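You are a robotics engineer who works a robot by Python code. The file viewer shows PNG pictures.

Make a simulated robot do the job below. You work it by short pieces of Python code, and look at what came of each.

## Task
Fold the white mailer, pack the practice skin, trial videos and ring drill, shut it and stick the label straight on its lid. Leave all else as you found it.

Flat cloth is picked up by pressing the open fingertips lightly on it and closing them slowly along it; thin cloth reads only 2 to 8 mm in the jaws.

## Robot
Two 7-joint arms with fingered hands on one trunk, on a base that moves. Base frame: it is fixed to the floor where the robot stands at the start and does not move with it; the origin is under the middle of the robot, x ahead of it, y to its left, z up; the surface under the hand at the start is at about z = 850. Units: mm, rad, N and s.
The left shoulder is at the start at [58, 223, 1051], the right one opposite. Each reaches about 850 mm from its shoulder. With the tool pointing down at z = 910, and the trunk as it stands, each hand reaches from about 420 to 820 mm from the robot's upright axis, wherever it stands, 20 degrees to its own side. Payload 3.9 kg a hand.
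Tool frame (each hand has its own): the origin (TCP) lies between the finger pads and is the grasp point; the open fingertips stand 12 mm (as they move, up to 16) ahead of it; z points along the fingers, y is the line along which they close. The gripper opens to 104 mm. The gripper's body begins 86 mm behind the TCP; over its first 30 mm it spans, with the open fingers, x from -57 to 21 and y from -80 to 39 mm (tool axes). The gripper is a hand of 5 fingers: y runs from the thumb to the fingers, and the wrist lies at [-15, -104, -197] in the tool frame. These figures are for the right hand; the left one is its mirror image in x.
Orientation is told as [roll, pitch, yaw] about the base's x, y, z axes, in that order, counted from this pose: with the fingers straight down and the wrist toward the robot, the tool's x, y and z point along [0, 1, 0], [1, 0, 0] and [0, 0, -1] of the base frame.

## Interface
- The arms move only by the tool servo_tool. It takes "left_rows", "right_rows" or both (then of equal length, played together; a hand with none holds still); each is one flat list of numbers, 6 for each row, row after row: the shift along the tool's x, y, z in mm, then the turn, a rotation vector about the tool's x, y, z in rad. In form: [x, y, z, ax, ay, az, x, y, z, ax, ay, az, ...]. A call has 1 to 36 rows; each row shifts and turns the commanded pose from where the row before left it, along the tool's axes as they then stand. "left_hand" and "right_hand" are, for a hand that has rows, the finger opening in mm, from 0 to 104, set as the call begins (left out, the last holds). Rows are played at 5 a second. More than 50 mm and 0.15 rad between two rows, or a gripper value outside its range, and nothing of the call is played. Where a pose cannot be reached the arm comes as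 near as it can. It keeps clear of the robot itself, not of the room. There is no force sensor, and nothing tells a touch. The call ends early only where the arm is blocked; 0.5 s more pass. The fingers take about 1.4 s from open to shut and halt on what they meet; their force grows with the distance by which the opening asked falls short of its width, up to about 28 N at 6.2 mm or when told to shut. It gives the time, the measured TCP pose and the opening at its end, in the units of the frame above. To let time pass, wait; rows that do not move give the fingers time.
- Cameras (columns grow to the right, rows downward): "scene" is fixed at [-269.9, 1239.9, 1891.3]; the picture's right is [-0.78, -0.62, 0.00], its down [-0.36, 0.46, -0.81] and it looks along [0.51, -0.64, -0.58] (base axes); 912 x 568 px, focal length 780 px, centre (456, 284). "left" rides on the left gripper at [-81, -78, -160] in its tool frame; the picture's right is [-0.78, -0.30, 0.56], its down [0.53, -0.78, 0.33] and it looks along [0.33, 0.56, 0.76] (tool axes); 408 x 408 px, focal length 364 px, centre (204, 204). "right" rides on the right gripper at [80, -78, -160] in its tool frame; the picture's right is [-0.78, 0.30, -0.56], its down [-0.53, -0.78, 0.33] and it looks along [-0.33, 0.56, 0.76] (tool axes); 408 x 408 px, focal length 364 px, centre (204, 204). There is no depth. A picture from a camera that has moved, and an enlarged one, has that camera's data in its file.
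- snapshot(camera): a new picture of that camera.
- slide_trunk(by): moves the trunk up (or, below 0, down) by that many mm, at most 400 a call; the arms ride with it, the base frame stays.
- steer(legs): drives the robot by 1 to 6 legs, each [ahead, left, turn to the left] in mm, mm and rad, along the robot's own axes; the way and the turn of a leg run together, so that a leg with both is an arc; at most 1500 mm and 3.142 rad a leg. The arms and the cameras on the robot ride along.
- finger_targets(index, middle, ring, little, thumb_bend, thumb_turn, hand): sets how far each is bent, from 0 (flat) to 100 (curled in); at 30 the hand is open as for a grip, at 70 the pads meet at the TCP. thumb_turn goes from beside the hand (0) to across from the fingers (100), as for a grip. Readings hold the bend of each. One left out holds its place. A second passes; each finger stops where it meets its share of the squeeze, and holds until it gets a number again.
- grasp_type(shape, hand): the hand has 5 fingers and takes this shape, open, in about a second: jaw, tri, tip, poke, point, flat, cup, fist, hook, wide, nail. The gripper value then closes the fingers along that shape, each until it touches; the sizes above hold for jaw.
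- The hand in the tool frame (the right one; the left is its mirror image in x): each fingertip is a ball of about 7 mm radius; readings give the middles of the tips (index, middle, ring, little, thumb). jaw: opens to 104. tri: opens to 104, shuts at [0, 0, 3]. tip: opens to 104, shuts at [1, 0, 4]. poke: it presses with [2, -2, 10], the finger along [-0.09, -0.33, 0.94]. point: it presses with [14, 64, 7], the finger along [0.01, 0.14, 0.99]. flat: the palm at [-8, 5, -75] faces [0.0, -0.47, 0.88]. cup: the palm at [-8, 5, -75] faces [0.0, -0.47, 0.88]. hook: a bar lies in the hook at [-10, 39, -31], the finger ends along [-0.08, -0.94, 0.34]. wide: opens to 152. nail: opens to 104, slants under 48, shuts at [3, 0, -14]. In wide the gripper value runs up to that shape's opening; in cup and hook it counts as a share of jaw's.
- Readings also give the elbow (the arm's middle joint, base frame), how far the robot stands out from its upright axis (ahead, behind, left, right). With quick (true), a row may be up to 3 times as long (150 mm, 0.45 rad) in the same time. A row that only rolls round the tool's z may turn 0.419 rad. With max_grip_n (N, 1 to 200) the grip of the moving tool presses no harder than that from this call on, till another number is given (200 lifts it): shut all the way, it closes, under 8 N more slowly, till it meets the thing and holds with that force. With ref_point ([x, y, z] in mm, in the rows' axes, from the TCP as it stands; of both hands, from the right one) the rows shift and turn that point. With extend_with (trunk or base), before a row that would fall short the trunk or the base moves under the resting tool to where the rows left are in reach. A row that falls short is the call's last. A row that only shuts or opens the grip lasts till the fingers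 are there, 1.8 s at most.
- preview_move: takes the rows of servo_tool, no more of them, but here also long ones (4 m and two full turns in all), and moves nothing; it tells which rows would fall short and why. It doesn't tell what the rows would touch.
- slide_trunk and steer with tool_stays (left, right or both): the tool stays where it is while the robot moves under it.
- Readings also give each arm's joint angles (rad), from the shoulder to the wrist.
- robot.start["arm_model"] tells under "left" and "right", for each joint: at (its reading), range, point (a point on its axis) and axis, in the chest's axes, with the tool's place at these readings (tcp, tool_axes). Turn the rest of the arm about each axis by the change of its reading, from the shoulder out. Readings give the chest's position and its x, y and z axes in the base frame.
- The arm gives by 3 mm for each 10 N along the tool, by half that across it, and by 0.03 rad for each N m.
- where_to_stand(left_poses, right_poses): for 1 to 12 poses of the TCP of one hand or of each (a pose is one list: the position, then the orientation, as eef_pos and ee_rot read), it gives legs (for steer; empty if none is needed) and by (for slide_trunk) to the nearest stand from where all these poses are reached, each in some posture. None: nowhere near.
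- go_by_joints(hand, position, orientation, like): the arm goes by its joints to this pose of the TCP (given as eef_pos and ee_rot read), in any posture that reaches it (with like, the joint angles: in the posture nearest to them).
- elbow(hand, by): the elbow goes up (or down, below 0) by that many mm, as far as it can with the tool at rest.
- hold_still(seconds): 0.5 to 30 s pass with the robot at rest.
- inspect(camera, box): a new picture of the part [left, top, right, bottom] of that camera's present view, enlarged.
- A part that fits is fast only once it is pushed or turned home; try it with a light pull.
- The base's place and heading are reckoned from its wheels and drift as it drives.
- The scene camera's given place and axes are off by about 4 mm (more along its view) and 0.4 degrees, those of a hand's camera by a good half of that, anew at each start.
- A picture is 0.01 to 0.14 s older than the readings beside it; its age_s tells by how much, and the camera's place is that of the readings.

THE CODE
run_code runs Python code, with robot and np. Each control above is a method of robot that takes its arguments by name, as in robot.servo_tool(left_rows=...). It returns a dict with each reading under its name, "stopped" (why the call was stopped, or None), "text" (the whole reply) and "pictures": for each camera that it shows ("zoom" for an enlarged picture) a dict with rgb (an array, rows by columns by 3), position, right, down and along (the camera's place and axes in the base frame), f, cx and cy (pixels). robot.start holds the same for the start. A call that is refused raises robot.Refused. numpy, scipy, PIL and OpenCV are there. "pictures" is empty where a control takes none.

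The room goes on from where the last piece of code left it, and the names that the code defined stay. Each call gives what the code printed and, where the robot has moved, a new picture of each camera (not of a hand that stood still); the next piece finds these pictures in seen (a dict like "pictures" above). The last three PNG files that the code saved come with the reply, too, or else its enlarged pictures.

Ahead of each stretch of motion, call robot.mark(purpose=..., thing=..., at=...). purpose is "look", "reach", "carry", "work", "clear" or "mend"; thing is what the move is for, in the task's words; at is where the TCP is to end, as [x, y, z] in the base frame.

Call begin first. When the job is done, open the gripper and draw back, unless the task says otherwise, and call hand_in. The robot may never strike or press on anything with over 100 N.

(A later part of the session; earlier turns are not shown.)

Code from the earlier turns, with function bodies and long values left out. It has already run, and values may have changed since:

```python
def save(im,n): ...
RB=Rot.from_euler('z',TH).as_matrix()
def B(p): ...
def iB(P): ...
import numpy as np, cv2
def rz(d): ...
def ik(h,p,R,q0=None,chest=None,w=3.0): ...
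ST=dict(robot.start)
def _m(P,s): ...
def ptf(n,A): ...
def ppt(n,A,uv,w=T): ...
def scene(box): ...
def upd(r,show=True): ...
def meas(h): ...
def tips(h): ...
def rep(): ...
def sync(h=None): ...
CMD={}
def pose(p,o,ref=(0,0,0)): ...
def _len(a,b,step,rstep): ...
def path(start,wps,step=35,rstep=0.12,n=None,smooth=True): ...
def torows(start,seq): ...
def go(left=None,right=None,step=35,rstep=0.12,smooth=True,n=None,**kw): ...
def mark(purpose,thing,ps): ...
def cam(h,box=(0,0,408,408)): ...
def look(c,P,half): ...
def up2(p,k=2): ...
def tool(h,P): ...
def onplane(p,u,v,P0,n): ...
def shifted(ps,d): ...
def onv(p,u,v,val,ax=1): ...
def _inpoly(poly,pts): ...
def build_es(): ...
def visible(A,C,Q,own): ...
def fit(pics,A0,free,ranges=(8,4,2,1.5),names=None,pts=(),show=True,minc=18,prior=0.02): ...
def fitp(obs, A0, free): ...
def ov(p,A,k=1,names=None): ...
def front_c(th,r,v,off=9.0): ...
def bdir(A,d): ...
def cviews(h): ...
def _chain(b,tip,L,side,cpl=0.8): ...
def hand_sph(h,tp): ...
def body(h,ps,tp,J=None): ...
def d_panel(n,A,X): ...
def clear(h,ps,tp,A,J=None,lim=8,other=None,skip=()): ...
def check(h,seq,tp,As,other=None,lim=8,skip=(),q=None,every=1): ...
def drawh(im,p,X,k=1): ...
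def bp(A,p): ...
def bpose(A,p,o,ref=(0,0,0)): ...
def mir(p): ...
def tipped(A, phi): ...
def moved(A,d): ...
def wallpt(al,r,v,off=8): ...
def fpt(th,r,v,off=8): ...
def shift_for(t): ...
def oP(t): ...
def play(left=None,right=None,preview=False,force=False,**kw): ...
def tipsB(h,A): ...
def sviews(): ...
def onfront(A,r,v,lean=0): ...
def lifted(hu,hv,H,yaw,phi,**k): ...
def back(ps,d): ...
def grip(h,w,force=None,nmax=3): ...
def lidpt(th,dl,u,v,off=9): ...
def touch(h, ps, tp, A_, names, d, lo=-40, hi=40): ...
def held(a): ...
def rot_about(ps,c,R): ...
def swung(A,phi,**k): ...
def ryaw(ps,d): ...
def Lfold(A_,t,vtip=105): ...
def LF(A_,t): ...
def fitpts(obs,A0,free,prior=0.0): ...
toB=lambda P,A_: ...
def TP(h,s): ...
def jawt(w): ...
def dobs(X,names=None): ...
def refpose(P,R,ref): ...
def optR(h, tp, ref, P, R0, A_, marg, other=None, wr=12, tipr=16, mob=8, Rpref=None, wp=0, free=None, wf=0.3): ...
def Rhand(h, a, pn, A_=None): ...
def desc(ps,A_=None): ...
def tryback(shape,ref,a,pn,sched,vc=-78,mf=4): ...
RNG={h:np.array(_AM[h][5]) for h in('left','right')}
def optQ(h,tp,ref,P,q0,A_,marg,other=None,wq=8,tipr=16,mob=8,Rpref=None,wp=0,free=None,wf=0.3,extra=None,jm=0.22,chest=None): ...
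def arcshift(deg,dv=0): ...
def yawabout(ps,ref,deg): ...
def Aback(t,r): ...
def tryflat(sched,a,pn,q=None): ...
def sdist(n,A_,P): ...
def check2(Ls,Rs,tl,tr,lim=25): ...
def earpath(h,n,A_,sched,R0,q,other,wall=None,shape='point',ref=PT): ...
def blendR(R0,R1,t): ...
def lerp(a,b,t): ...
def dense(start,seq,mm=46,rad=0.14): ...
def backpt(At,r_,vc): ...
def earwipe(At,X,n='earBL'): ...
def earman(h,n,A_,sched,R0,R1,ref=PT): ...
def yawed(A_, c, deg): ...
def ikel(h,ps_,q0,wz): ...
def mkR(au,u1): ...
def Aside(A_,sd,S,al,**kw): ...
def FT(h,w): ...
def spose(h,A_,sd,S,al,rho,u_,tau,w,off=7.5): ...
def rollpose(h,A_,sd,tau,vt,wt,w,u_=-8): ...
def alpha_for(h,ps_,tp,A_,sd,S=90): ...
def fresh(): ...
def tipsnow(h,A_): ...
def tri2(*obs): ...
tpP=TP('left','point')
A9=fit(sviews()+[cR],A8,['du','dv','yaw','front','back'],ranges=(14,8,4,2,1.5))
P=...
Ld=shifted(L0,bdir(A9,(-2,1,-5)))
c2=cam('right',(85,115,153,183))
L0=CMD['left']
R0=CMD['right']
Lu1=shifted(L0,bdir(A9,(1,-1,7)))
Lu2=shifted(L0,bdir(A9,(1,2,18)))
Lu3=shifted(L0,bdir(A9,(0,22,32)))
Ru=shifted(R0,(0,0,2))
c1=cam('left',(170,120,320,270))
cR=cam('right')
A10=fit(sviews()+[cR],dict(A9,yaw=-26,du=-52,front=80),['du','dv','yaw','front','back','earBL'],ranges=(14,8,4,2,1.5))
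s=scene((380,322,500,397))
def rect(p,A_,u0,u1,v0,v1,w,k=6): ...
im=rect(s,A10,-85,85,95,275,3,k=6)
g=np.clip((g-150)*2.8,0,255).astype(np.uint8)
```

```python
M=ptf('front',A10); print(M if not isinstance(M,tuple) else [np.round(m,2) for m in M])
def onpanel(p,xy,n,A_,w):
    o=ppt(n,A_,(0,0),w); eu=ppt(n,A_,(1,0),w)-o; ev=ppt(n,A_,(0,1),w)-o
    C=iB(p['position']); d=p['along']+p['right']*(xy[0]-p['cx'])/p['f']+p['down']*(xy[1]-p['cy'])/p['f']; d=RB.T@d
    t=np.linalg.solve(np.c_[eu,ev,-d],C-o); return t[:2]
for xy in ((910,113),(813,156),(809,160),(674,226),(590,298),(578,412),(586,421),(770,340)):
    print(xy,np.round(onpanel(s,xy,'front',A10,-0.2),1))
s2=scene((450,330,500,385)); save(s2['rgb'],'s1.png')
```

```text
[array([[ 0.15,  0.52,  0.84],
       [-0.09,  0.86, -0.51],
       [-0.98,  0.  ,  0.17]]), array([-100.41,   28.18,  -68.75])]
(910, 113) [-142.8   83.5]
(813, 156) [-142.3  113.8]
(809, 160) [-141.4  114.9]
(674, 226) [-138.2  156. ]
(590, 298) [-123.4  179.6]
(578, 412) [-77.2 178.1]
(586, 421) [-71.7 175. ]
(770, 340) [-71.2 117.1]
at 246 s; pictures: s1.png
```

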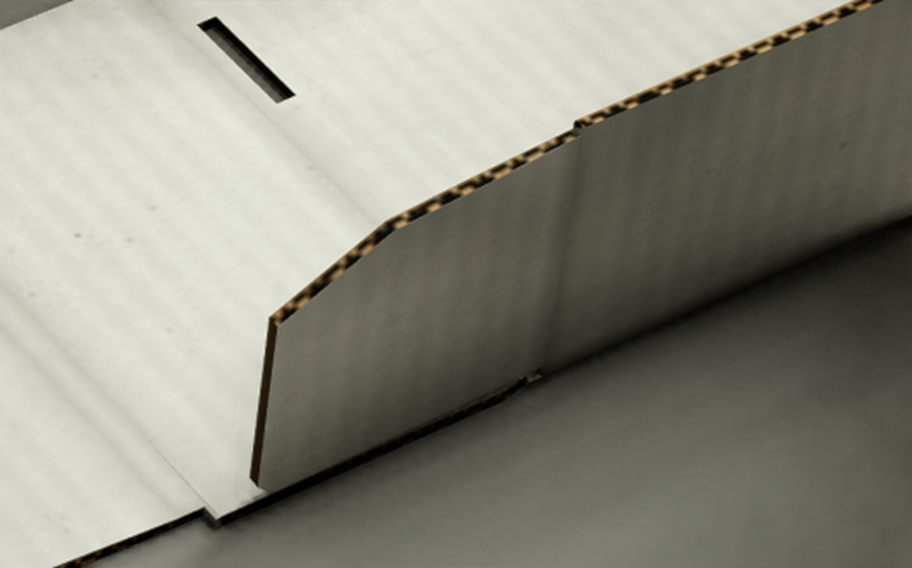

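```python
A10.update(sideR=88,ridgeR=80,innerR=80)
AN=dict(A10,du=-52,dv=-88,yaw=26.5,ridgeR=90,innerR=90,sideR=90)
PTL=np.array([-13.5,61.8,2.0])
def mind(X,names,A_):
    return {n:float((d_panel(n,A_,X[:,:3])-X[:,3]).min()) for n in names}
qL=np.array(ST['left_joint angles'])
res=[]
Ae=dict(AN,back=91,lid=8,flapL=9)
for (hh,vv) in ((195,125),):
  P=ppt('flapL',Ae,(hh,vv),-7.5)
  for yaw in range(-135,-59,15):
    for tilt in (10,20,30,40):
      for roll in (-30,-15,0,15,30):
        ps=pose(P,(AN['yaw']+yaw,tilt,roll),PTL)
        q,e,J=ik('left',ps[0],ps[1],q0=qL)
        if e>1.5: continue
        XL=body('left',ps,tpP,J)
        tipc=iB(ps[0]+ps[1]@PTL)
        m=np.linalg.norm(XL[:,:3]-tipc,axis=1)>22
        d=mind(XL[m],['flapL','lid','earBL','back','tuck'],Ae)
        jm=np.min(np.minimum(q-RNG['left'][:,0],RNG['left'][:,1]-q)) if isinstance(RNG,dict) else None
        res.append((round(min(d.values())),yaw,tilt,roll,round(float((XL[:,2]-XL[:,3]).min())),None if jm is None else round(jm,2),np.round(q,2).tolist()))
res.sort(key=lambda r_:-r_[0])
for r_ in res[:40]: print(r_)
print(P)
```

```text
Traceback (most recent call last):
  File "code198", line 21, in <module>
    d=mind(XL[m],['flapL','lid','earBL','back','tuck'],Ae)
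  File "code198", line 6, in mind
    return {n:float((d_panel(n,A_,X[:,:3])-X[:,3]).min()) for n in names}
                     ~~~~~~~^^^^^^^^^^^^^^
IndexError: index 3 is out of bounds for axis 1 with size 3
at 246 s; pictures: none, as the robot has not moved
```

```python
def mind(X,names,A_):
    return {n:float(np.min(d_panel(n,A_,X))) for n in names}
X0=np.array([[*ppt('back',AN,(100,0),-20),5,0]]); print(d_panel('back',AN,X0), type(RNG))
res=[]
for (hh,vv) in ((195,125),):
  P=ppt('flapL',Ae,(hh,vv),-7.5)
  for yaw in range(-135,-59,15):
    for tilt in (10,20,30,40):
      for roll in (-30,-15,0,15,30):
        ps=pose(P,(AN['yaw']+yaw,tilt,roll),PTL)
        q,e,J=ik('left',ps[0],ps[1],q0=qL)
        if e>1.5: continue
        XL=body('left',ps,tpP,J)
        tipc=iB(ps[0]+ps[1]@PTL)
        m=np.linalg.norm(XL[:,:3]-tipc,axis=1)>22
        d=mind(XL[m],['flapL','lid','earBL','back','tuck'],Ae)
        rg=np.array(RNG['left']); jm=np.min(np.minimum(q-rg[:,0],rg[:,1]-q))
        res.append((round(min(d.values())),yaw,tilt,roll,round(float((XL[:,2]-XL[:,3]).min())),round(float(jm),2),np.round(q,2).tolist()))
res.sort(key=lambda r_:-r_[0])
for r_ in res[:40]: print(r_)
print(P)
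```

```text
[14.8] <class 'dict'>
(22, -135, 40, -30, 87, 0.06, [1.12, 0.4, -0.86, 0.53, 2.22, -1.94, -1.28])
(21, -120, 40, -30, 87, 0.35, [0.8, 0.55, -0.51, 1.04, 2.12, -1.66, -0.99])
(20, -135, 30, -30, 97, 0.04, [1.23, 0.37, -1.03, 0.49, 2.2, -1.97, -1.31])
(20, -120, 30, -30, 97, 0.32, [0.95, 0.58, -0.71, 1.01, 2.12, -1.69, -0.99])
(19, -135, 40, -15, 95, 0.14, [1.07, 0.44, -0.8, 0.67, 2.2, -1.86, -1.46])
(19, -105, 30, -30, 81, 0.52, [0.67, 0.64, -0.4, 1.36, 1.96, -1.48, -0.74])
(18, -120, 20, -30, 107, 0.29, [1.11, 0.58, -0.91, 0.96, 2.11, -1.72, -0.99])
(18, -120, 40, -15, 88, 0.4, [0.77, 0.56, -0.46, 1.12, 2.07, -1.61, -1.19])
(18, -105, 20, -30, 107, 0.48, [0.85, 0.69, -0.62, 1.31, 1.97, -1.53, -0.71])
(17, -135, 20, -30, 107, 0.02, [1.33, 0.33, -1.2, 0.46, 2.18, -1.98, -1.34])
(17, -135, 30, -15, 106, 0.18, [1.16, 0.48, -0.93, 0.75, 2.17, -1.83, -1.42])
(17, -135, 40, 0, 99, 0.21, [1.02, 0.48, -0.72, 0.79, 2.17, -1.8, -1.64])
(17, -105, 10, -30, 117, 0.43, [1.05, 0.69, -0.84, 1.25, 1.99, -1.58, -0.7])
(16, -120, 10, -30, 117, 0.25, [1.26, 0.55, -1.11, 0.92, 2.11, -1.76, -1.0])
(16, -120, 30, -15, 106, 0.41, [0.89, 0.62, -0.61, 1.15, 2.04, -1.6, -1.14])
(16, -90, 10, -30, 117, 0.59, [0.82, 0.78, -0.61, 1.53, 1.84, -1.41, -0.41])
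(15, -135, 20, -15, 117, 0.21, [1.25, 0.5, -1.07, 0.82, 2.13, -1.8, -1.38])
(15, -120, 20, -15, 117, 0.41, [1.02, 0.65, -0.78, 1.18, 2.01, -1.6, -1.08])
(15, -105, 30, -15, 75, 0.6, [0.62, 0.65, -0.34, 1.48, 1.87, -1.41, -0.89])
(15, -105, 40, -30, 45, 0.56, [0.51, 0.56, -0.21, 1.4, 1.95, -1.45, -0.78])
(14, -135, 10, -30, 117, 0.02, [1.43, 0.29, -1.39, 0.45, 2.19, -1.99, -1.37])
(14, -135, 30, 0, 113, 0.28, [1.06, 0.54, -0.8, 0.94, 2.11, -1.72, -1.56])
(14, -135, 40, 15, 99, 0.26, [0.95, 0.5, -0.62, 0.9, 2.14, -1.74, -1.83])
(14, -120, 40, 0, 80, 0.44, [0.72, 0.56, -0.39, 1.2, 2.02, -1.57, -1.39])
(14, -105, 20, -15, 112, 0.58, [0.78, 0.73, -0.54, 1.48, 1.86, -1.43, -0.81])
(14, -105, 40, -15, 42, 0.6, [0.49, 0.55, -0.18, 1.46, 1.89, -1.41, -0.98])
(12, -120, 10, -15, 121, 0.4, [1.17, 0.66, -0.96, 1.19, 1.98, -1.61, -1.03])
(12, -120, 30, 0, 103, 0.48, [0.8, 0.63, -0.5, 1.29, 1.96, -1.52, -1.29])
(12, -105, 10, -15, 121, 0.55, [0.97, 0.76, -0.75, 1.47, 1.84, -1.46, -0.74])
(12, -90, 20, -30, 84, 0.66, [0.6, 0.73, -0.37, 1.61, 1.8, -1.34, -0.45])
(11, -135, 10, -15, 121, 0.24, [1.35, 0.5, -1.2, 0.89, 2.09, -1.77, -1.34])
(11, -135, 20, 0, 121, 0.34, [1.13, 0.59, -0.89, 1.06, 2.04, -1.67, -1.47])
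(11, -135, 30, 15, 113, 0.36, [0.96, 0.58, -0.65, 1.09, 2.05, -1.64, -1.71])
(11, -135, 40, 30, 100, 0.3, [0.89, 0.51, -0.52, 0.99, 2.1, -1.7, -2.02])
(11, -105, 40, 0, 37, 0.64, [0.46, 0.55, -0.13, 1.53, 1.84, -1.37, -1.18])
(10, -120, 20, 0, 121, 0.51, [0.91, 0.69, -0.64, 1.37, 1.9, -1.49, -1.19])
(10, -120, 40, 15, 70, 0.48, [0.67, 0.55, -0.31, 1.28, 1.98, -1.53, -1.6])
(10, -105, 30, 0, 66, 0.67, [0.55, 0.66, -0.27, 1.6, 1.78, -1.34, -1.05])
(10, -90, 10, -15, 121, 0.7, [0.79, 0.84, -0.59, 1.72, 1.68, -1.3, -0.43])
(8, -135, 10, 0, 121, 0.38, [1.22, 0.63, -1.0, 1.17, 1.97, -1.62, -1.38])
[-48.49593547  54.57717302 125.39302264]
at 246 s; pictures: none, as the robot has not moved
```

```python
Gs=bpose(A10,(0,-112.5,36),(95,0,0)); Ge=bpose(AN,(0,-112.5,36),(95,0,0))
N=11
ts=(1-np.cos(np.linspace(0,np.pi,N+1)[1:]))/2*0.5+np.linspace(0,1,N+1)[1:]*0.5
Rs=[lerp(Gs,Ge,t) for t in ts]
def Afrom(Gp,A0):
    y=np.degrees(np.arctan2(*( (RB.T@Gp[1])[:2,1][::-1] )))-95
    c=iB(Gp[0])-rz(y)@np.array([0,-112.5,36]); return dict(A0,du=c[0],dv=c[1],yaw=y)
As=[Afrom(g,dict(AN,back=82,front=80)) for g in Rs]
oL=(AN['yaw']-95,10,-25)
A82=dict(AN,back=82,front=80)
Lw=pose(ppt('flapL',A82,(200,225),-22),oL,PTL)
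Lm=pose((-120,150,150),(-52,4,-10),PTL)
Ls=path(CMD['left'],[Lm,Lw],n=N)
print(iB(Lw[0]+Lw[1]@PTL))
check('left',Ls,tpP,As,lim=25,q=qL)
check('right',Rs,TP('right',jawt(10)),As,lim=8,q=np.array(ST['right_joint angles']),skip=('sideR','ridgeR','innerR','earFR','earBR'))
check2(Ls,Rs,tpP,TP('right',jawt(10)))
```

```text
[-57.85179796 161.63915132 126.54572656]
0  [ 1.1  0.9 -1.1  2.4  1.  -1.3  0.7] elb [-309.  410.  246.] 
1  [ 1.2  1.1 -1.1  2.4  1.2 -1.2  0.6] elb [-348.  444.  277.] 
2  [ 1.2  1.2 -1.1  2.3  1.4 -1.1  0.4] elb [-383.  463.  294.] 
3  [ 1.1  1.3 -1.1  2.3  1.5 -1.   0.2] elb [-410.  473.  305.] 
4  [ 1.1  1.4 -1.   2.2  1.7 -1.  -0. ] elb [-428.  478.  312.] 
5  [ 1.1  1.4 -1.   2.1  1.8 -1.  -0.2] elb [-439.  481.  315.] 
6  [ 1.   1.4 -0.9  2.1  1.9 -1.  -0.3] elb [-444.  482.  315.] 
7  [ 0.9  1.4 -0.8  1.9  2.  -1.1 -0.5] elb [-434.  478.  301.] 
8  [ 0.8  1.3 -0.7  1.8  2.  -1.2 -0.6] elb [-409.  467.  270.] 
9  [ 0.9  1.1 -0.7  1.6  2.1 -1.4 -0.7] elb [-375.  449.  246.] 
10  [ 1.   1.  -0.8  1.4  2.1 -1.5 -0.8] elb [-339.  427.  237.] 
0  [ 0.9  0.6 -1.1  1.9  1.1 -1.2 -0.1] elb [-277. -462.  170.] 
1  [ 1.   0.6 -1.1  1.9  1.2 -1.1 -0.2] elb [-270. -469.  188.] 
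2  [ 1.   0.7 -1.2  1.8  1.4 -1.1 -0.3] elb [-265. -472.  200.] 
3  [ 1.1  0.7 -1.2  1.7  1.5 -1.1 -0.5] elb [-259. -470.  208.] 
4  [ 1.1  0.6 -1.2  1.6  1.6 -1.2 -0.7] elb [-252. -466.  215.] 
5  [ 1.1  0.6 -1.2  1.5  1.7 -1.2 -0.9] elb [-244. -458.  221.] 
6  [ 1.2  0.6 -1.2  1.4  1.8 -1.3 -1.1] elb [-234. -449.  230.] 
7  [ 1.2  0.5 -1.3  1.3  1.9 -1.4 -1.3] elb [-224. -439.  239.] 
8  [ 1.3  0.5 -1.3  1.2  1.9 -1.4 -1.4] elb [-216. -427.  248.] 
9  [ 1.3  0.5 -1.4  1.1  1.9 -1.5 -1.5] elb [-208. -417.  256.] 
10  [ 1.3  0.4 -1.4  1.   2.  -1.5 -1.6] elb [-203. -408.  261.] 
hands apart [69, 111, 152, 189, 223, 252, 275, 292, 301, 302, 298]
at 246 s; pictures: none, as the robot has not moved
```

```python
mark('mend','right side wall of the mailer',Gs)
play(right=[Gs],right_hand=20)
grip('right',0,200)
Lm=pose((-125,120,135),(-52,4,-10),PTL)
Ls=path(CMD['left'],[Lm,Lw],n=N)
mark('carry','white mailer',Ge)
play(left=Ls,right=Rs)
cL=cam('left'); cR=cam('right')
A11=fit(sviews()+[cR],dict(AN,back=82,front=80,earBL=-30),['du','dv','yaw','front','back','earBL'],ranges=(20,14,8,4,2,1.5))
s=scene((380,150,640,400)); save(ov(s,A11),'s0.png')
```

```text
NOTE ["right joints allow a turn about the tool's z of: [1.396, -3.142]"]
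t 247.8
left [-170.9    9.5  101.4] point 96.1  err [ 0.  -0.4 -0.3] [ 0.1  0.  -0.2] q [ 0.87  0.64 -0.93  2.37  0.82 -1.63  0.71] elb [-287.  343.  167.]
right [-105.8  -99.4   36.2] jaw 29.8  err [ 1.7 -0.3  0.2] [ 0.2 -0.   0. ] q [ 0.81  0.56 -0.93  1.96  1.01 -1.26 -0.03] elb [-289. -449.  144.]
grip right 23.8 t 249.7 [[6.2, 21.8, 4.0], [-10.8, 20.5, 3.2], [-28.0, 16.1, 0.0], [-42.1, 17.9, -12.0], [1.2, -16.6, 2.7]]
NOTE ["left joints allow a turn about the tool's z of: [0.873, -3.84]", "right joints allow a turn about the tool's z of: [2.967, -1.396]"]
t 253.0
left [-71.4 222.9 115.1] point 96.1  err [1.  1.2 2.2] [ 0.  -0.1 -0. ] q [ 0.85  0.93 -0.59  1.37  1.96 -1.58 -0.72] elb [-337.  415.  212.]
right [   0.8 -187.1   35.5] jaw 22.9  err [ 2.6  1.6 -0.5] [0.4 0.1 0.2] q [ 1.15  0.36 -0.95  0.97  1.63 -1.71 -1.6 ] elb [-210. -385.  213.]
{'du': -42.8, 'dv': -91.4, 'yaw': 25.4, 'front': 81.8, 'back': 82.2, 'earBL': -13.2} n 554 inl 477 med 0.46
at 253 s; pictures: scene, right, left, s0.png
```

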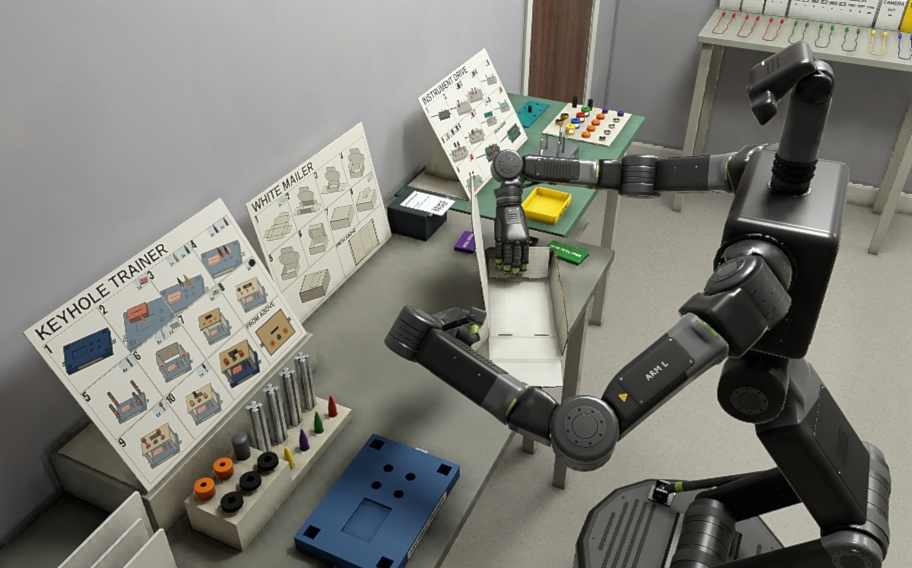

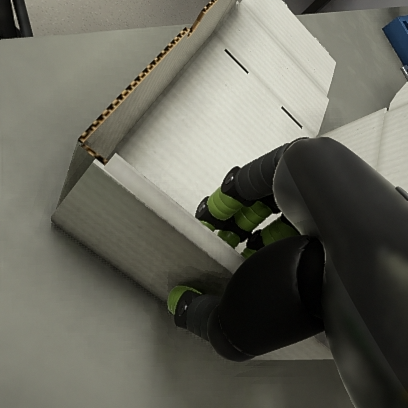

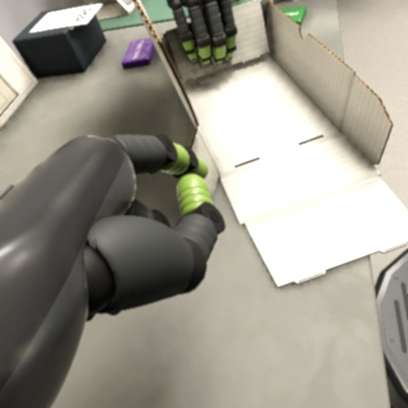

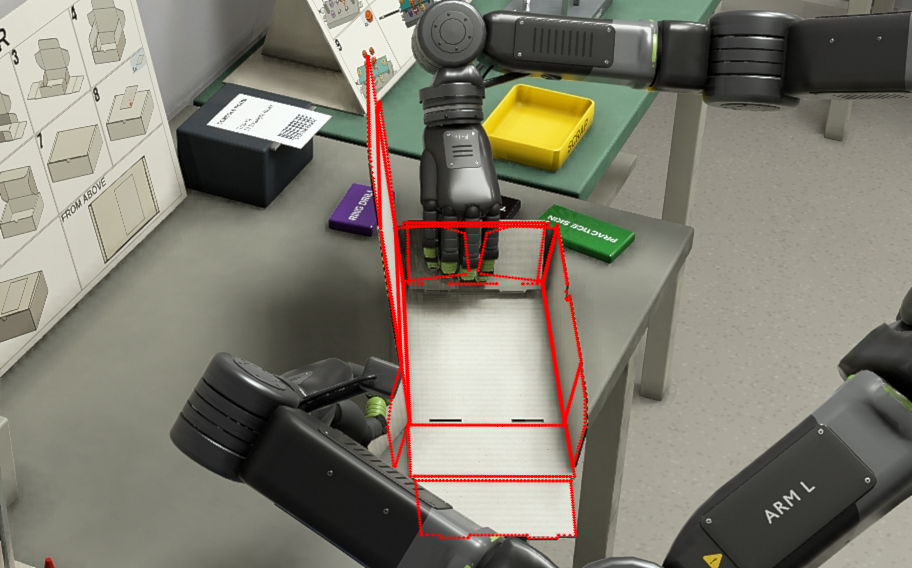

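```python
s=scene((476,236,566,292)); save(s['rgb'],'s0.png')
c2=cam('right',(60,110,180,230)); save(cv2.resize(c2['rgb'],None,fx=2,fy=2,interpolation=cv2.INTER_CUBIC),'r0.png')
c1=cam('left',(160,0,290,130)); save(cv2.resize(c1['rgb'],None,fx=2,fy=2,interpolation=cv2.INTER_CUBIC),'l0.png')
print(tipsB('right',A11),tipsB('left',A11))
```

```text
[[-10, -84, 32], [7, -84, 32], [24, -85, 36], [38, -83, 48], [-1, -122, 33]] [[97, 234, 130], [143, 311, 161], [158, 313, 160], [171, 313, 158], [104, 270, 150]]
at 253 s; pictures: s0.png, r0.png, l0.png
```

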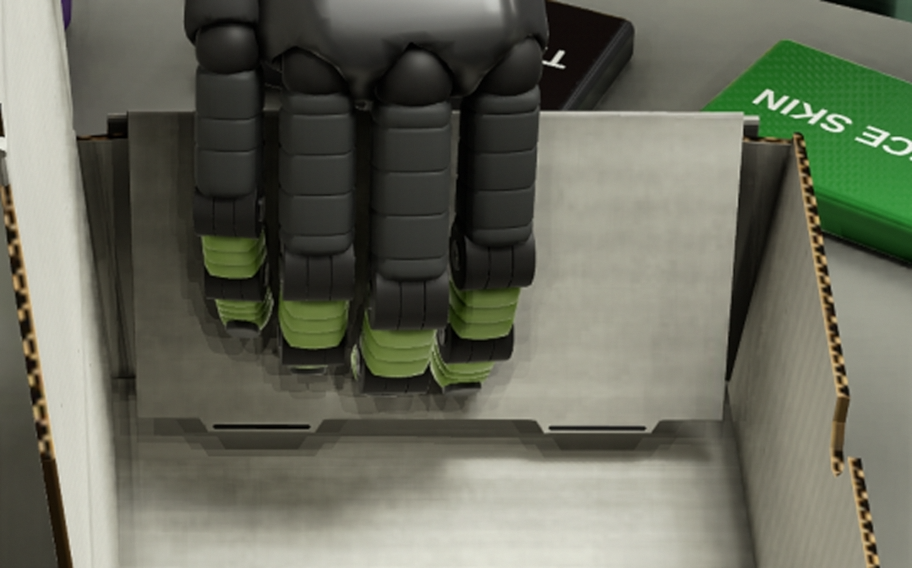

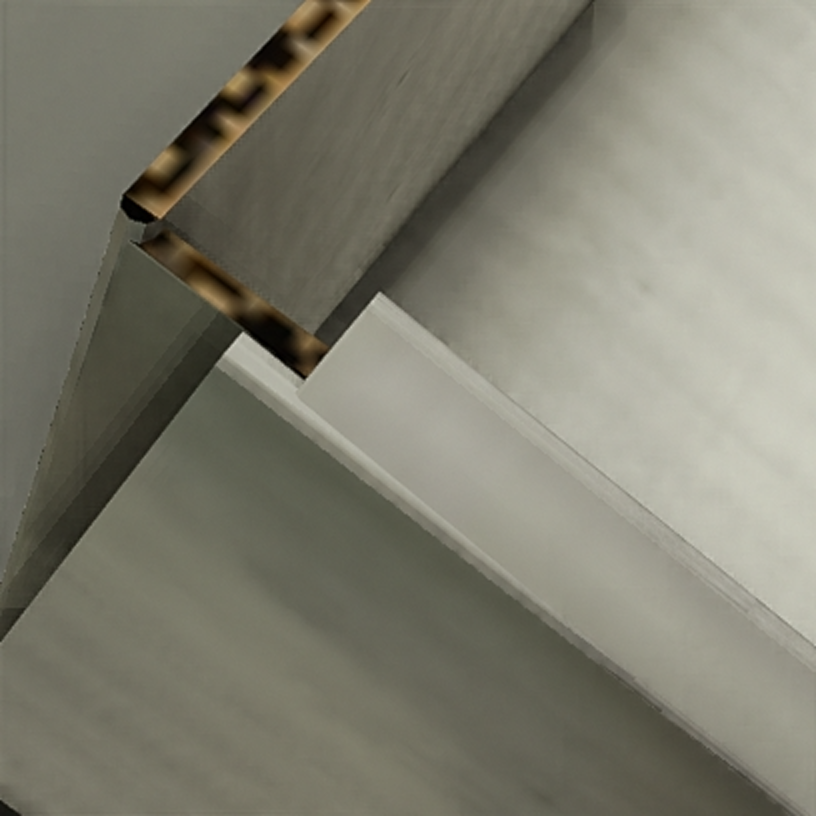

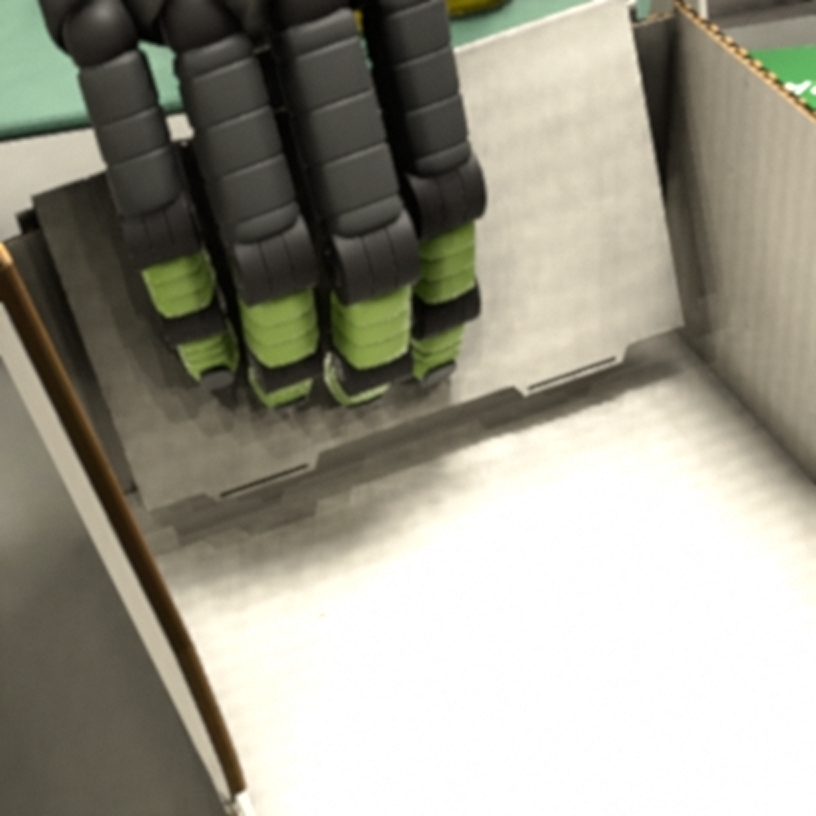

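```python
oL=(A11['yaw']-95,10,-25)
P0=ppt('flapL',dict(A11,flapL=1,lid=0),(195,165),-20)
P1=ppt('flapL',dict(A11,flapL=1,lid=0),(195,124),-11)
Ae=dict(A11,back=90,lid=6,flapL=8)
P2=ppt('flapL',Ae,(195,122),-7.5)
print(toB(P0,A11),toB(P1,A11),toB(P2,A11))
La=path(CMD['left'],[pose(P0,oL,PTL),pose(P1,oL,PTL)],step=30)
check('left',La,tpP,A11,lim=12,q=np.array(ST['left_joint angles']))
mark('reach','back wall of the mailer',La[-1])
play(left=La,right=[CMD['right']]*len(La),right_hand=27)
Lb=path(CMD['left'],[pose(P2,oL,PTL)],n=4)
mark('work','back wall of the mailer',Lb[-1])
play(left=Lb)
cL=cam('left'); cR=cam('right')
A12=fit(sviews()+[cR,cL],dict(Ae,front=81),['du','dv','yaw','front','back','lid'],ranges=(14,8,4,2,1.5))
s=scene((456,216,596,303)); save(s['rgb'],'s0.png')
print(tipsB('right',A12),tipsB('left',A12))
```

```text
[107.86028451 165.35364331 121.46284519] [ 99.65438975 124.20281615 122.59099197] [ 71.57359276 122.97509601 125.59967373]
0  [ 1.   0.9 -0.8  1.3  2.  -1.5 -0.8] elb [-316.  407.  228.] 
1  [ 1.1  0.8 -0.9  1.3  2.  -1.5 -0.8] elb [-298.  394.  232.] 
2  [ 1.1  0.8 -0.9  1.2  2.  -1.4 -0.7] elb [-284.  381.  231.] 
3  [ 1.1  0.7 -0.9  1.2  2.  -1.4 -0.7] elb [-273.  369.  228.] idx-flapL:5 thumb-flapL:10
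NOTE ["left joints allow a turn about the tool's z of: [0.873, -3.491]", "right joints allow a turn about the tool's z of: [2.967, -1.396]"]
t 254.9
left [-18.9 126.  108.9] point 96.1  err [ 0.4  2.1 -0. ] [ 0.1 -0.3 -0. ] q [ 0.99  0.67 -0.68  1.26  1.82 -1.52 -0.64] elb [-275.  353.  201.]
right [  -0.  -185.8   34.3] jaw 25.9  err [ 1.8  2.9 -1.7] [ 0.2 -0.1 -0. ] q [ 1.15  0.36 -0.95  0.98  1.62 -1.71 -1.59] elb [-210. -389.  214.]
NOTE ["left joints allow a turn about the tool's z of: [1.047, -3.665]"]
t 256.8
left [-44.8 111.3 112.3] point 0.2  err [-0.6  0.6  0.3] [ 0.2 -0.2  0. ] q [ 0.94  0.72 -0.7   1.42  1.84 -1.46 -0.56] elb [-286.  368.  194.]
right [ 1.000e-01 -1.856e+02  3.440e+01] jaw 24.9  err [ 1.9  3.  -1.6] [ 0.2 -0.1  0.1] q [ 1.15  0.36 -0.95  0.98  1.62 -1.71 -1.59] elb [-212. -388.  212.]
{'du': -48.6, 'dv': -93.8, 'yaw': 26.9, 'front': 80.2, 'back': 88.0, 'lid': 1.7} n 265 inl 167 med 0.61
[[-5, -83, 31], [10, -82, 30], [28, -83, 35], [42, -83, 46], [4, -125, 32]] [[81, 121, 128], [131, 195, 158], [146, 195, 157], [159, 195, 156], [90, 155, 147]]
at 257 s; pictures: scene, left, s0.png
```

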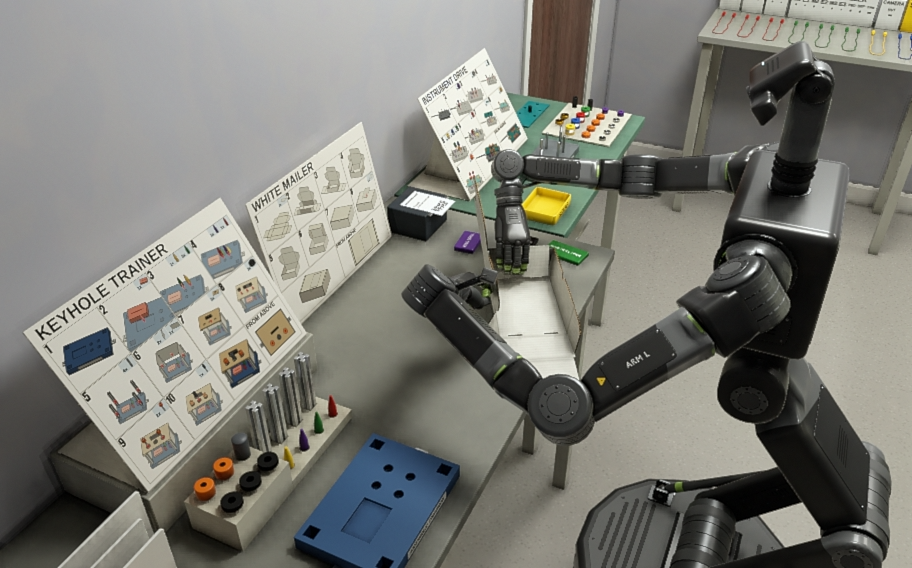

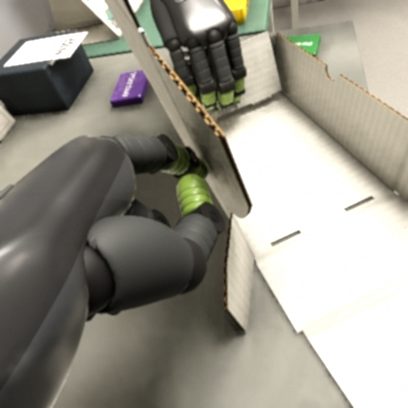

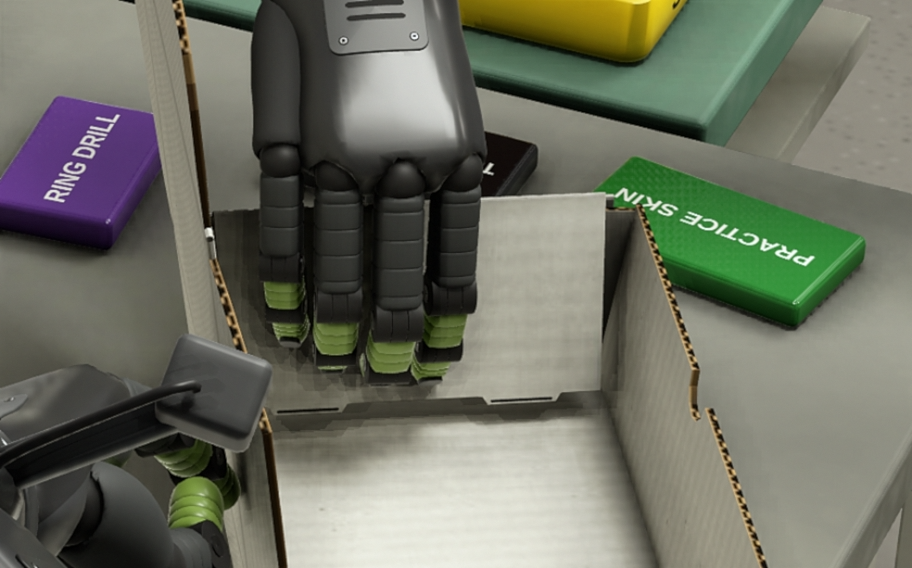

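```python
sv_=sviews()
best=None
for y0 in (27,29,31):
    A_=fit(sv_+[cR,cL],dict(A12,yaw=y0,back=89,lid=3,flapL=8),['du','dv','yaw','front','back','lid','flapL'],ranges=(8,4,2,1.5))
A12=A_
s=scene((436,166,636,391)); save(ov(s,A12),'s0.png'); save(np.hstack([ov(cL,A12,2),ov(cR,A12,2)]),'o.png')
```

```text
{'du': -49.6, 'dv': -98.4, 'yaw': 28.4, 'front': 80.2, 'back': 87.6, 'lid': 2.2, 'flapL': 0.7} n 319 inl 193 med 0.6
{'du': -51.6, 'dv': -98.4, 'yaw': 29.3, 'front': 81.4, 'back': 89.4, 'lid': -1.1, 'flapL': -0.5} n 367 inl 266 med 0.64
{'du': -54.1, 'dv': -99.6, 'yaw': 30.6, 'front': 85.0, 'back': 85.3, 'lid': 4.3, 'flapL': -4.5} n 431 inl 280 med 0.47
at 257 s; pictures: s0.png, o.png
```

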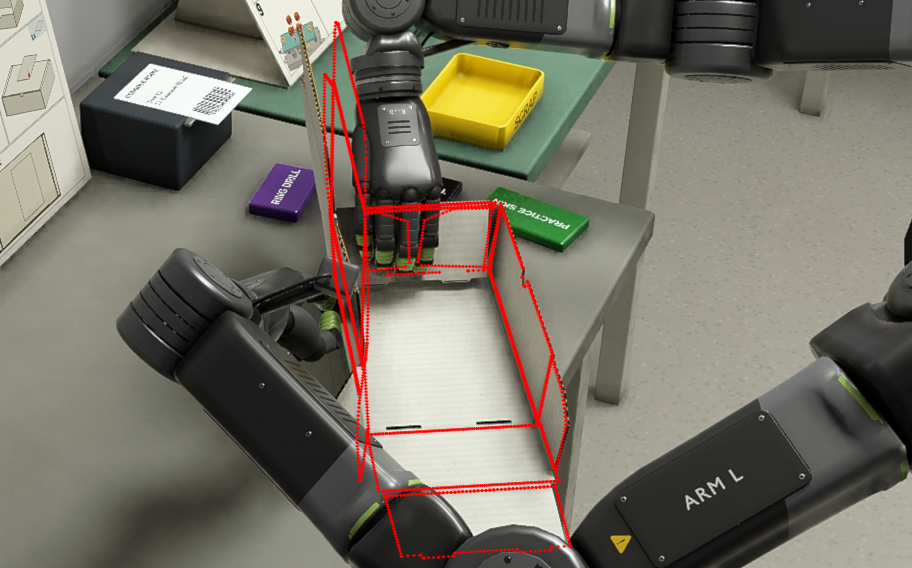

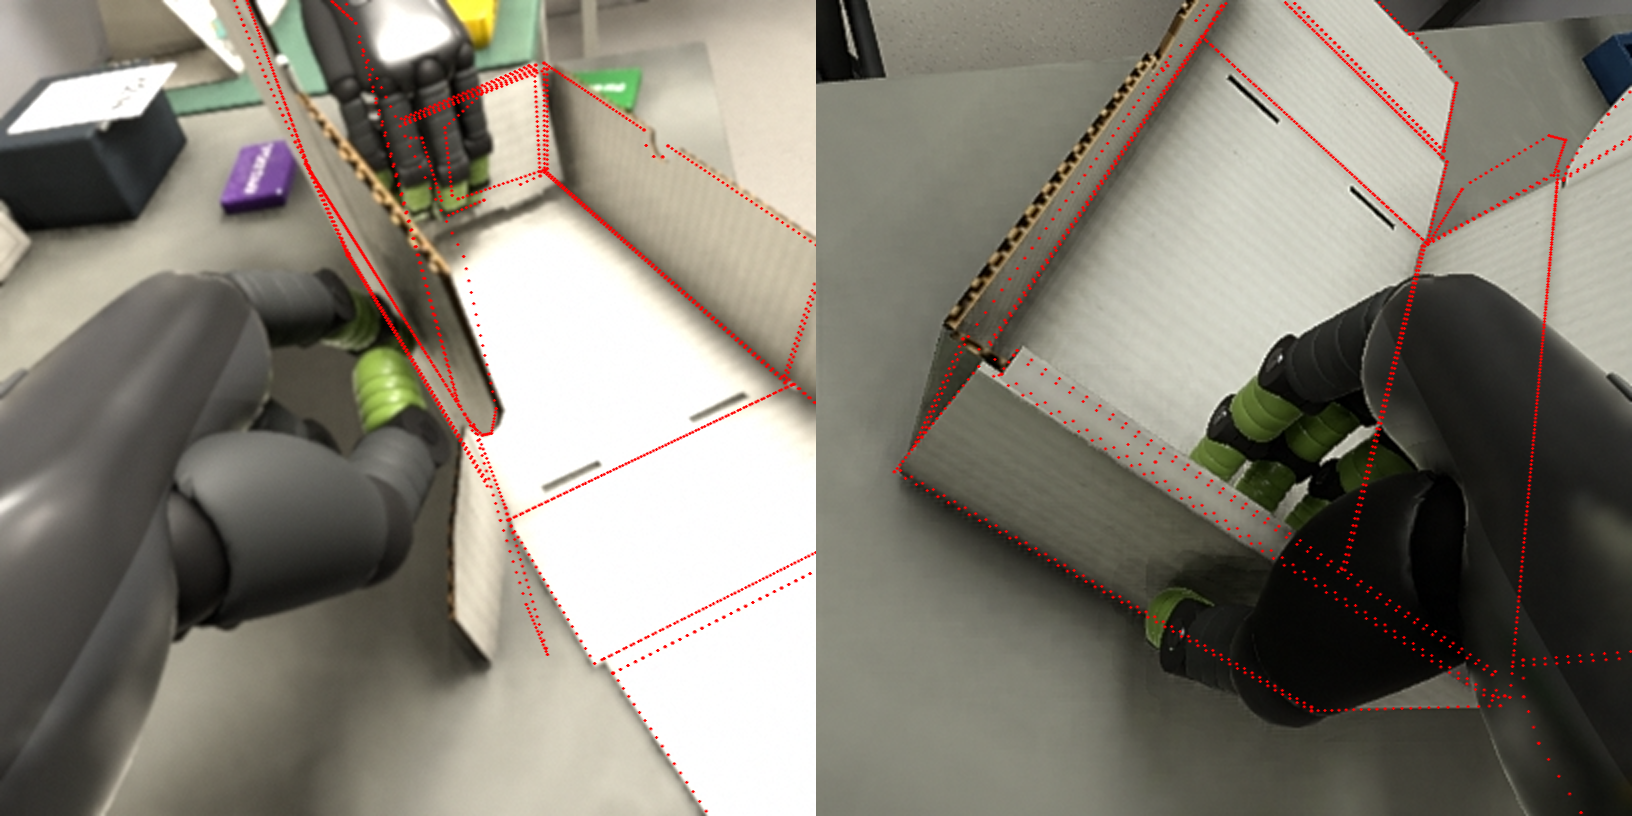

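```python
A12=fit(sv_+[cR,cL],dict(A12,back=82,front=81,lid=2,flapL=6,earBL=-30),['du','dv','yaw','front','back','lid','flapL','earBL'],ranges=(8,4,2,1.5))
s=scene((436,166,636,391)); save(ov(s,A12),'s0.png'); save(np.hstack([ov(cL,A12,2),ov(cR,A12,2)]),'o.png')
print(tipsB('right',A12),tipsB('left',A12))
```

```text
{'du': -54.1, 'dv': -99.7, 'yaw': 30.6, 'front': 85.1, 'back': 78.6, 'lid': 4.4, 'flapL': 5.9, 'earBL': -29.3} n 602 inl 459 med 0.38
[[-3, -81, 31], [13, -80, 30], [31, -83, 35], [45, -83, 46], [3, -123, 32]] [[96, 118, 128], [151, 188, 158], [166, 188, 157], [179, 187, 156], [108, 152, 147]]
at 257 s; pictures: s0.png, o.png
```

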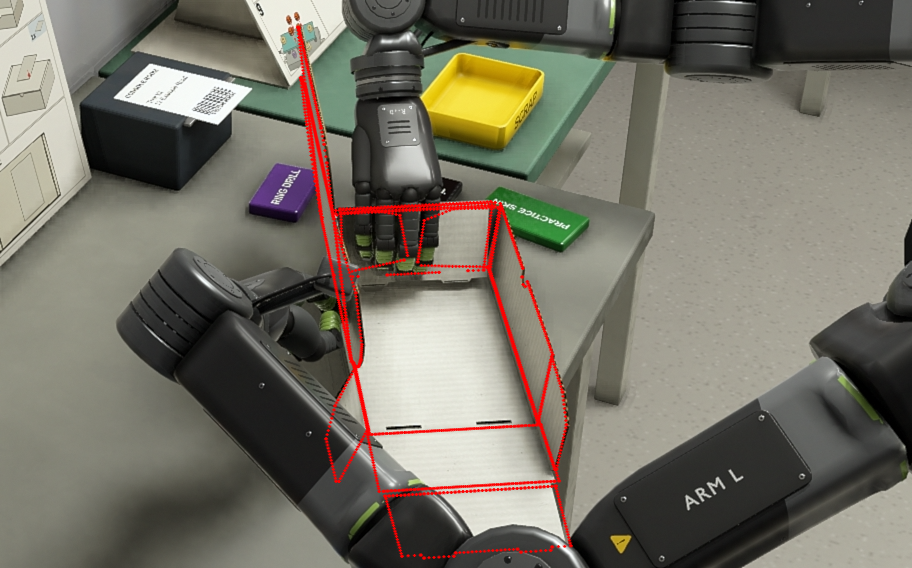

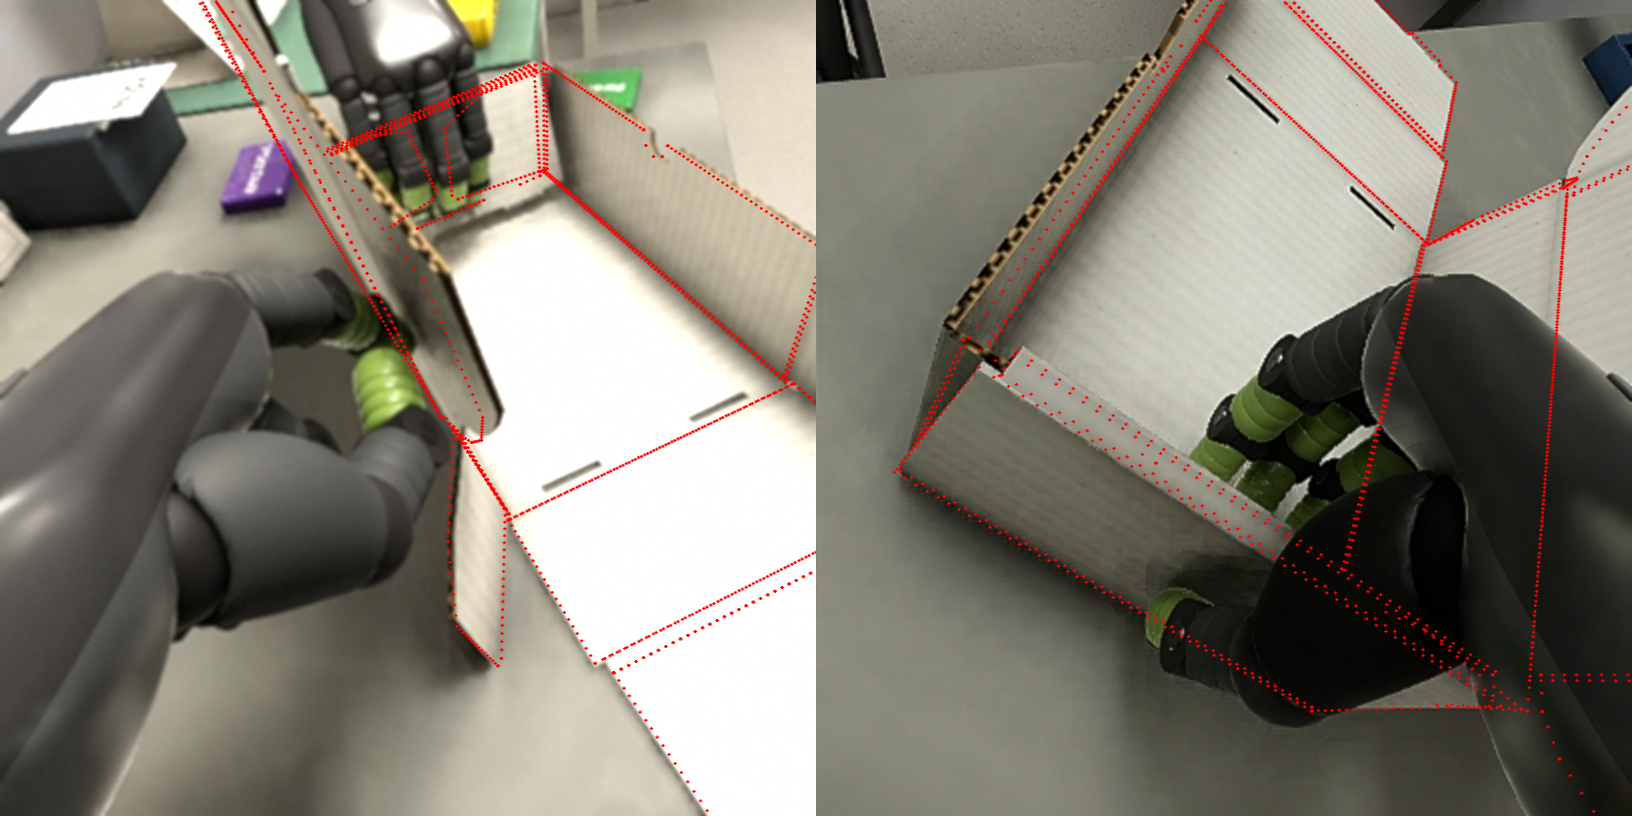

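```python
fresh()
print(ST['right_bend'],ST['right_fingertips'],RNG['right'])
A12.update(front=82,back=80,sideR=89,ridgeR=35,innerR=120)
Rm=meas('right'); tpR=np.array(ST['right_fingertips'])
TH=tpR[4]
Pth=toB(iB(CMD['right'][0]+CMD['right'][1]@TH),A12); print(Pth, toB(iB(Rm[0]+Rm[1]@TH),A12))
tpF=np.array([[6,59,3],[-11,59,4],[-28,60,0],tpR[3],TH])
for tilt in (-20,-24,-28):
  for roll in (-4,0,4):
    ps=bpose(A12,(Pth[0],Pth[1],37),(91,tilt,roll),TH)
    q,e,J=ik('right',ps[0],ps[1],q0=np.array(ST['right_joint angles']))
    T=np.array([toB(iB(ps[0]+ps[1]@t),A12) for t in tpF])
    X=body('right',ps,tpF,J)
    print(tilt,roll,round(e,2),np.round(q,2),np.round(T).astype(int).tolist(),{k:round(v) for k,v in mind(X,['lid','flapR','back','tuck'],dict(A12,back=92,lid=8)).items()})
```

```text
[59.0, 59.0, 62.0, 64.0, 60.0, 100.0] [[5.6, 21.0, 3.9], [-10.2, 21.1, 4.7], [-28.2, 18.3, -0.4], [-42.0, 17.8, -11.6], [-0.1, -21.5, 2.7]] [[-1.15192  2.96706]
 [-0.40143  2.56563]
 [-2.56563  2.56563]
 [ 0.03491  2.51327]
 [-2.86234  2.86234]
 [-2.00713  2.00713]
 [-3.00197  3.00197]]
[ 1.11453249e-01 -1.24746622e+02  3.33000000e+01] [   3.35449787 -123.11289881   31.65731758]
Traceback (most recent call last):
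  File "code206", line 15, in <module>
    print(tilt,roll,round(e,2),np.round(q,2),np.round(T).astype(int).tolist(),{k:round(v) for k,v in mind(X,['lid','flapR','back','tuck'],dict(A12,back=92,lid=8)).items()})
                                                                                                     ~~~~^^^^^^^^^^^^^^^^^^^^^^^^^^^^^^^^^^^^^^^^^^^^^^^^^^^^^^^^^
  File "code199", line 3, in mind
    return {n:float(np.min(d_panel(n,A_,X))) for n in names}
                           ~~~~~~~^^^^^^^^
ValueError: operands could not be broadcast together with shapes (163,) (5,3)
at 257 s; pictures: scene
```

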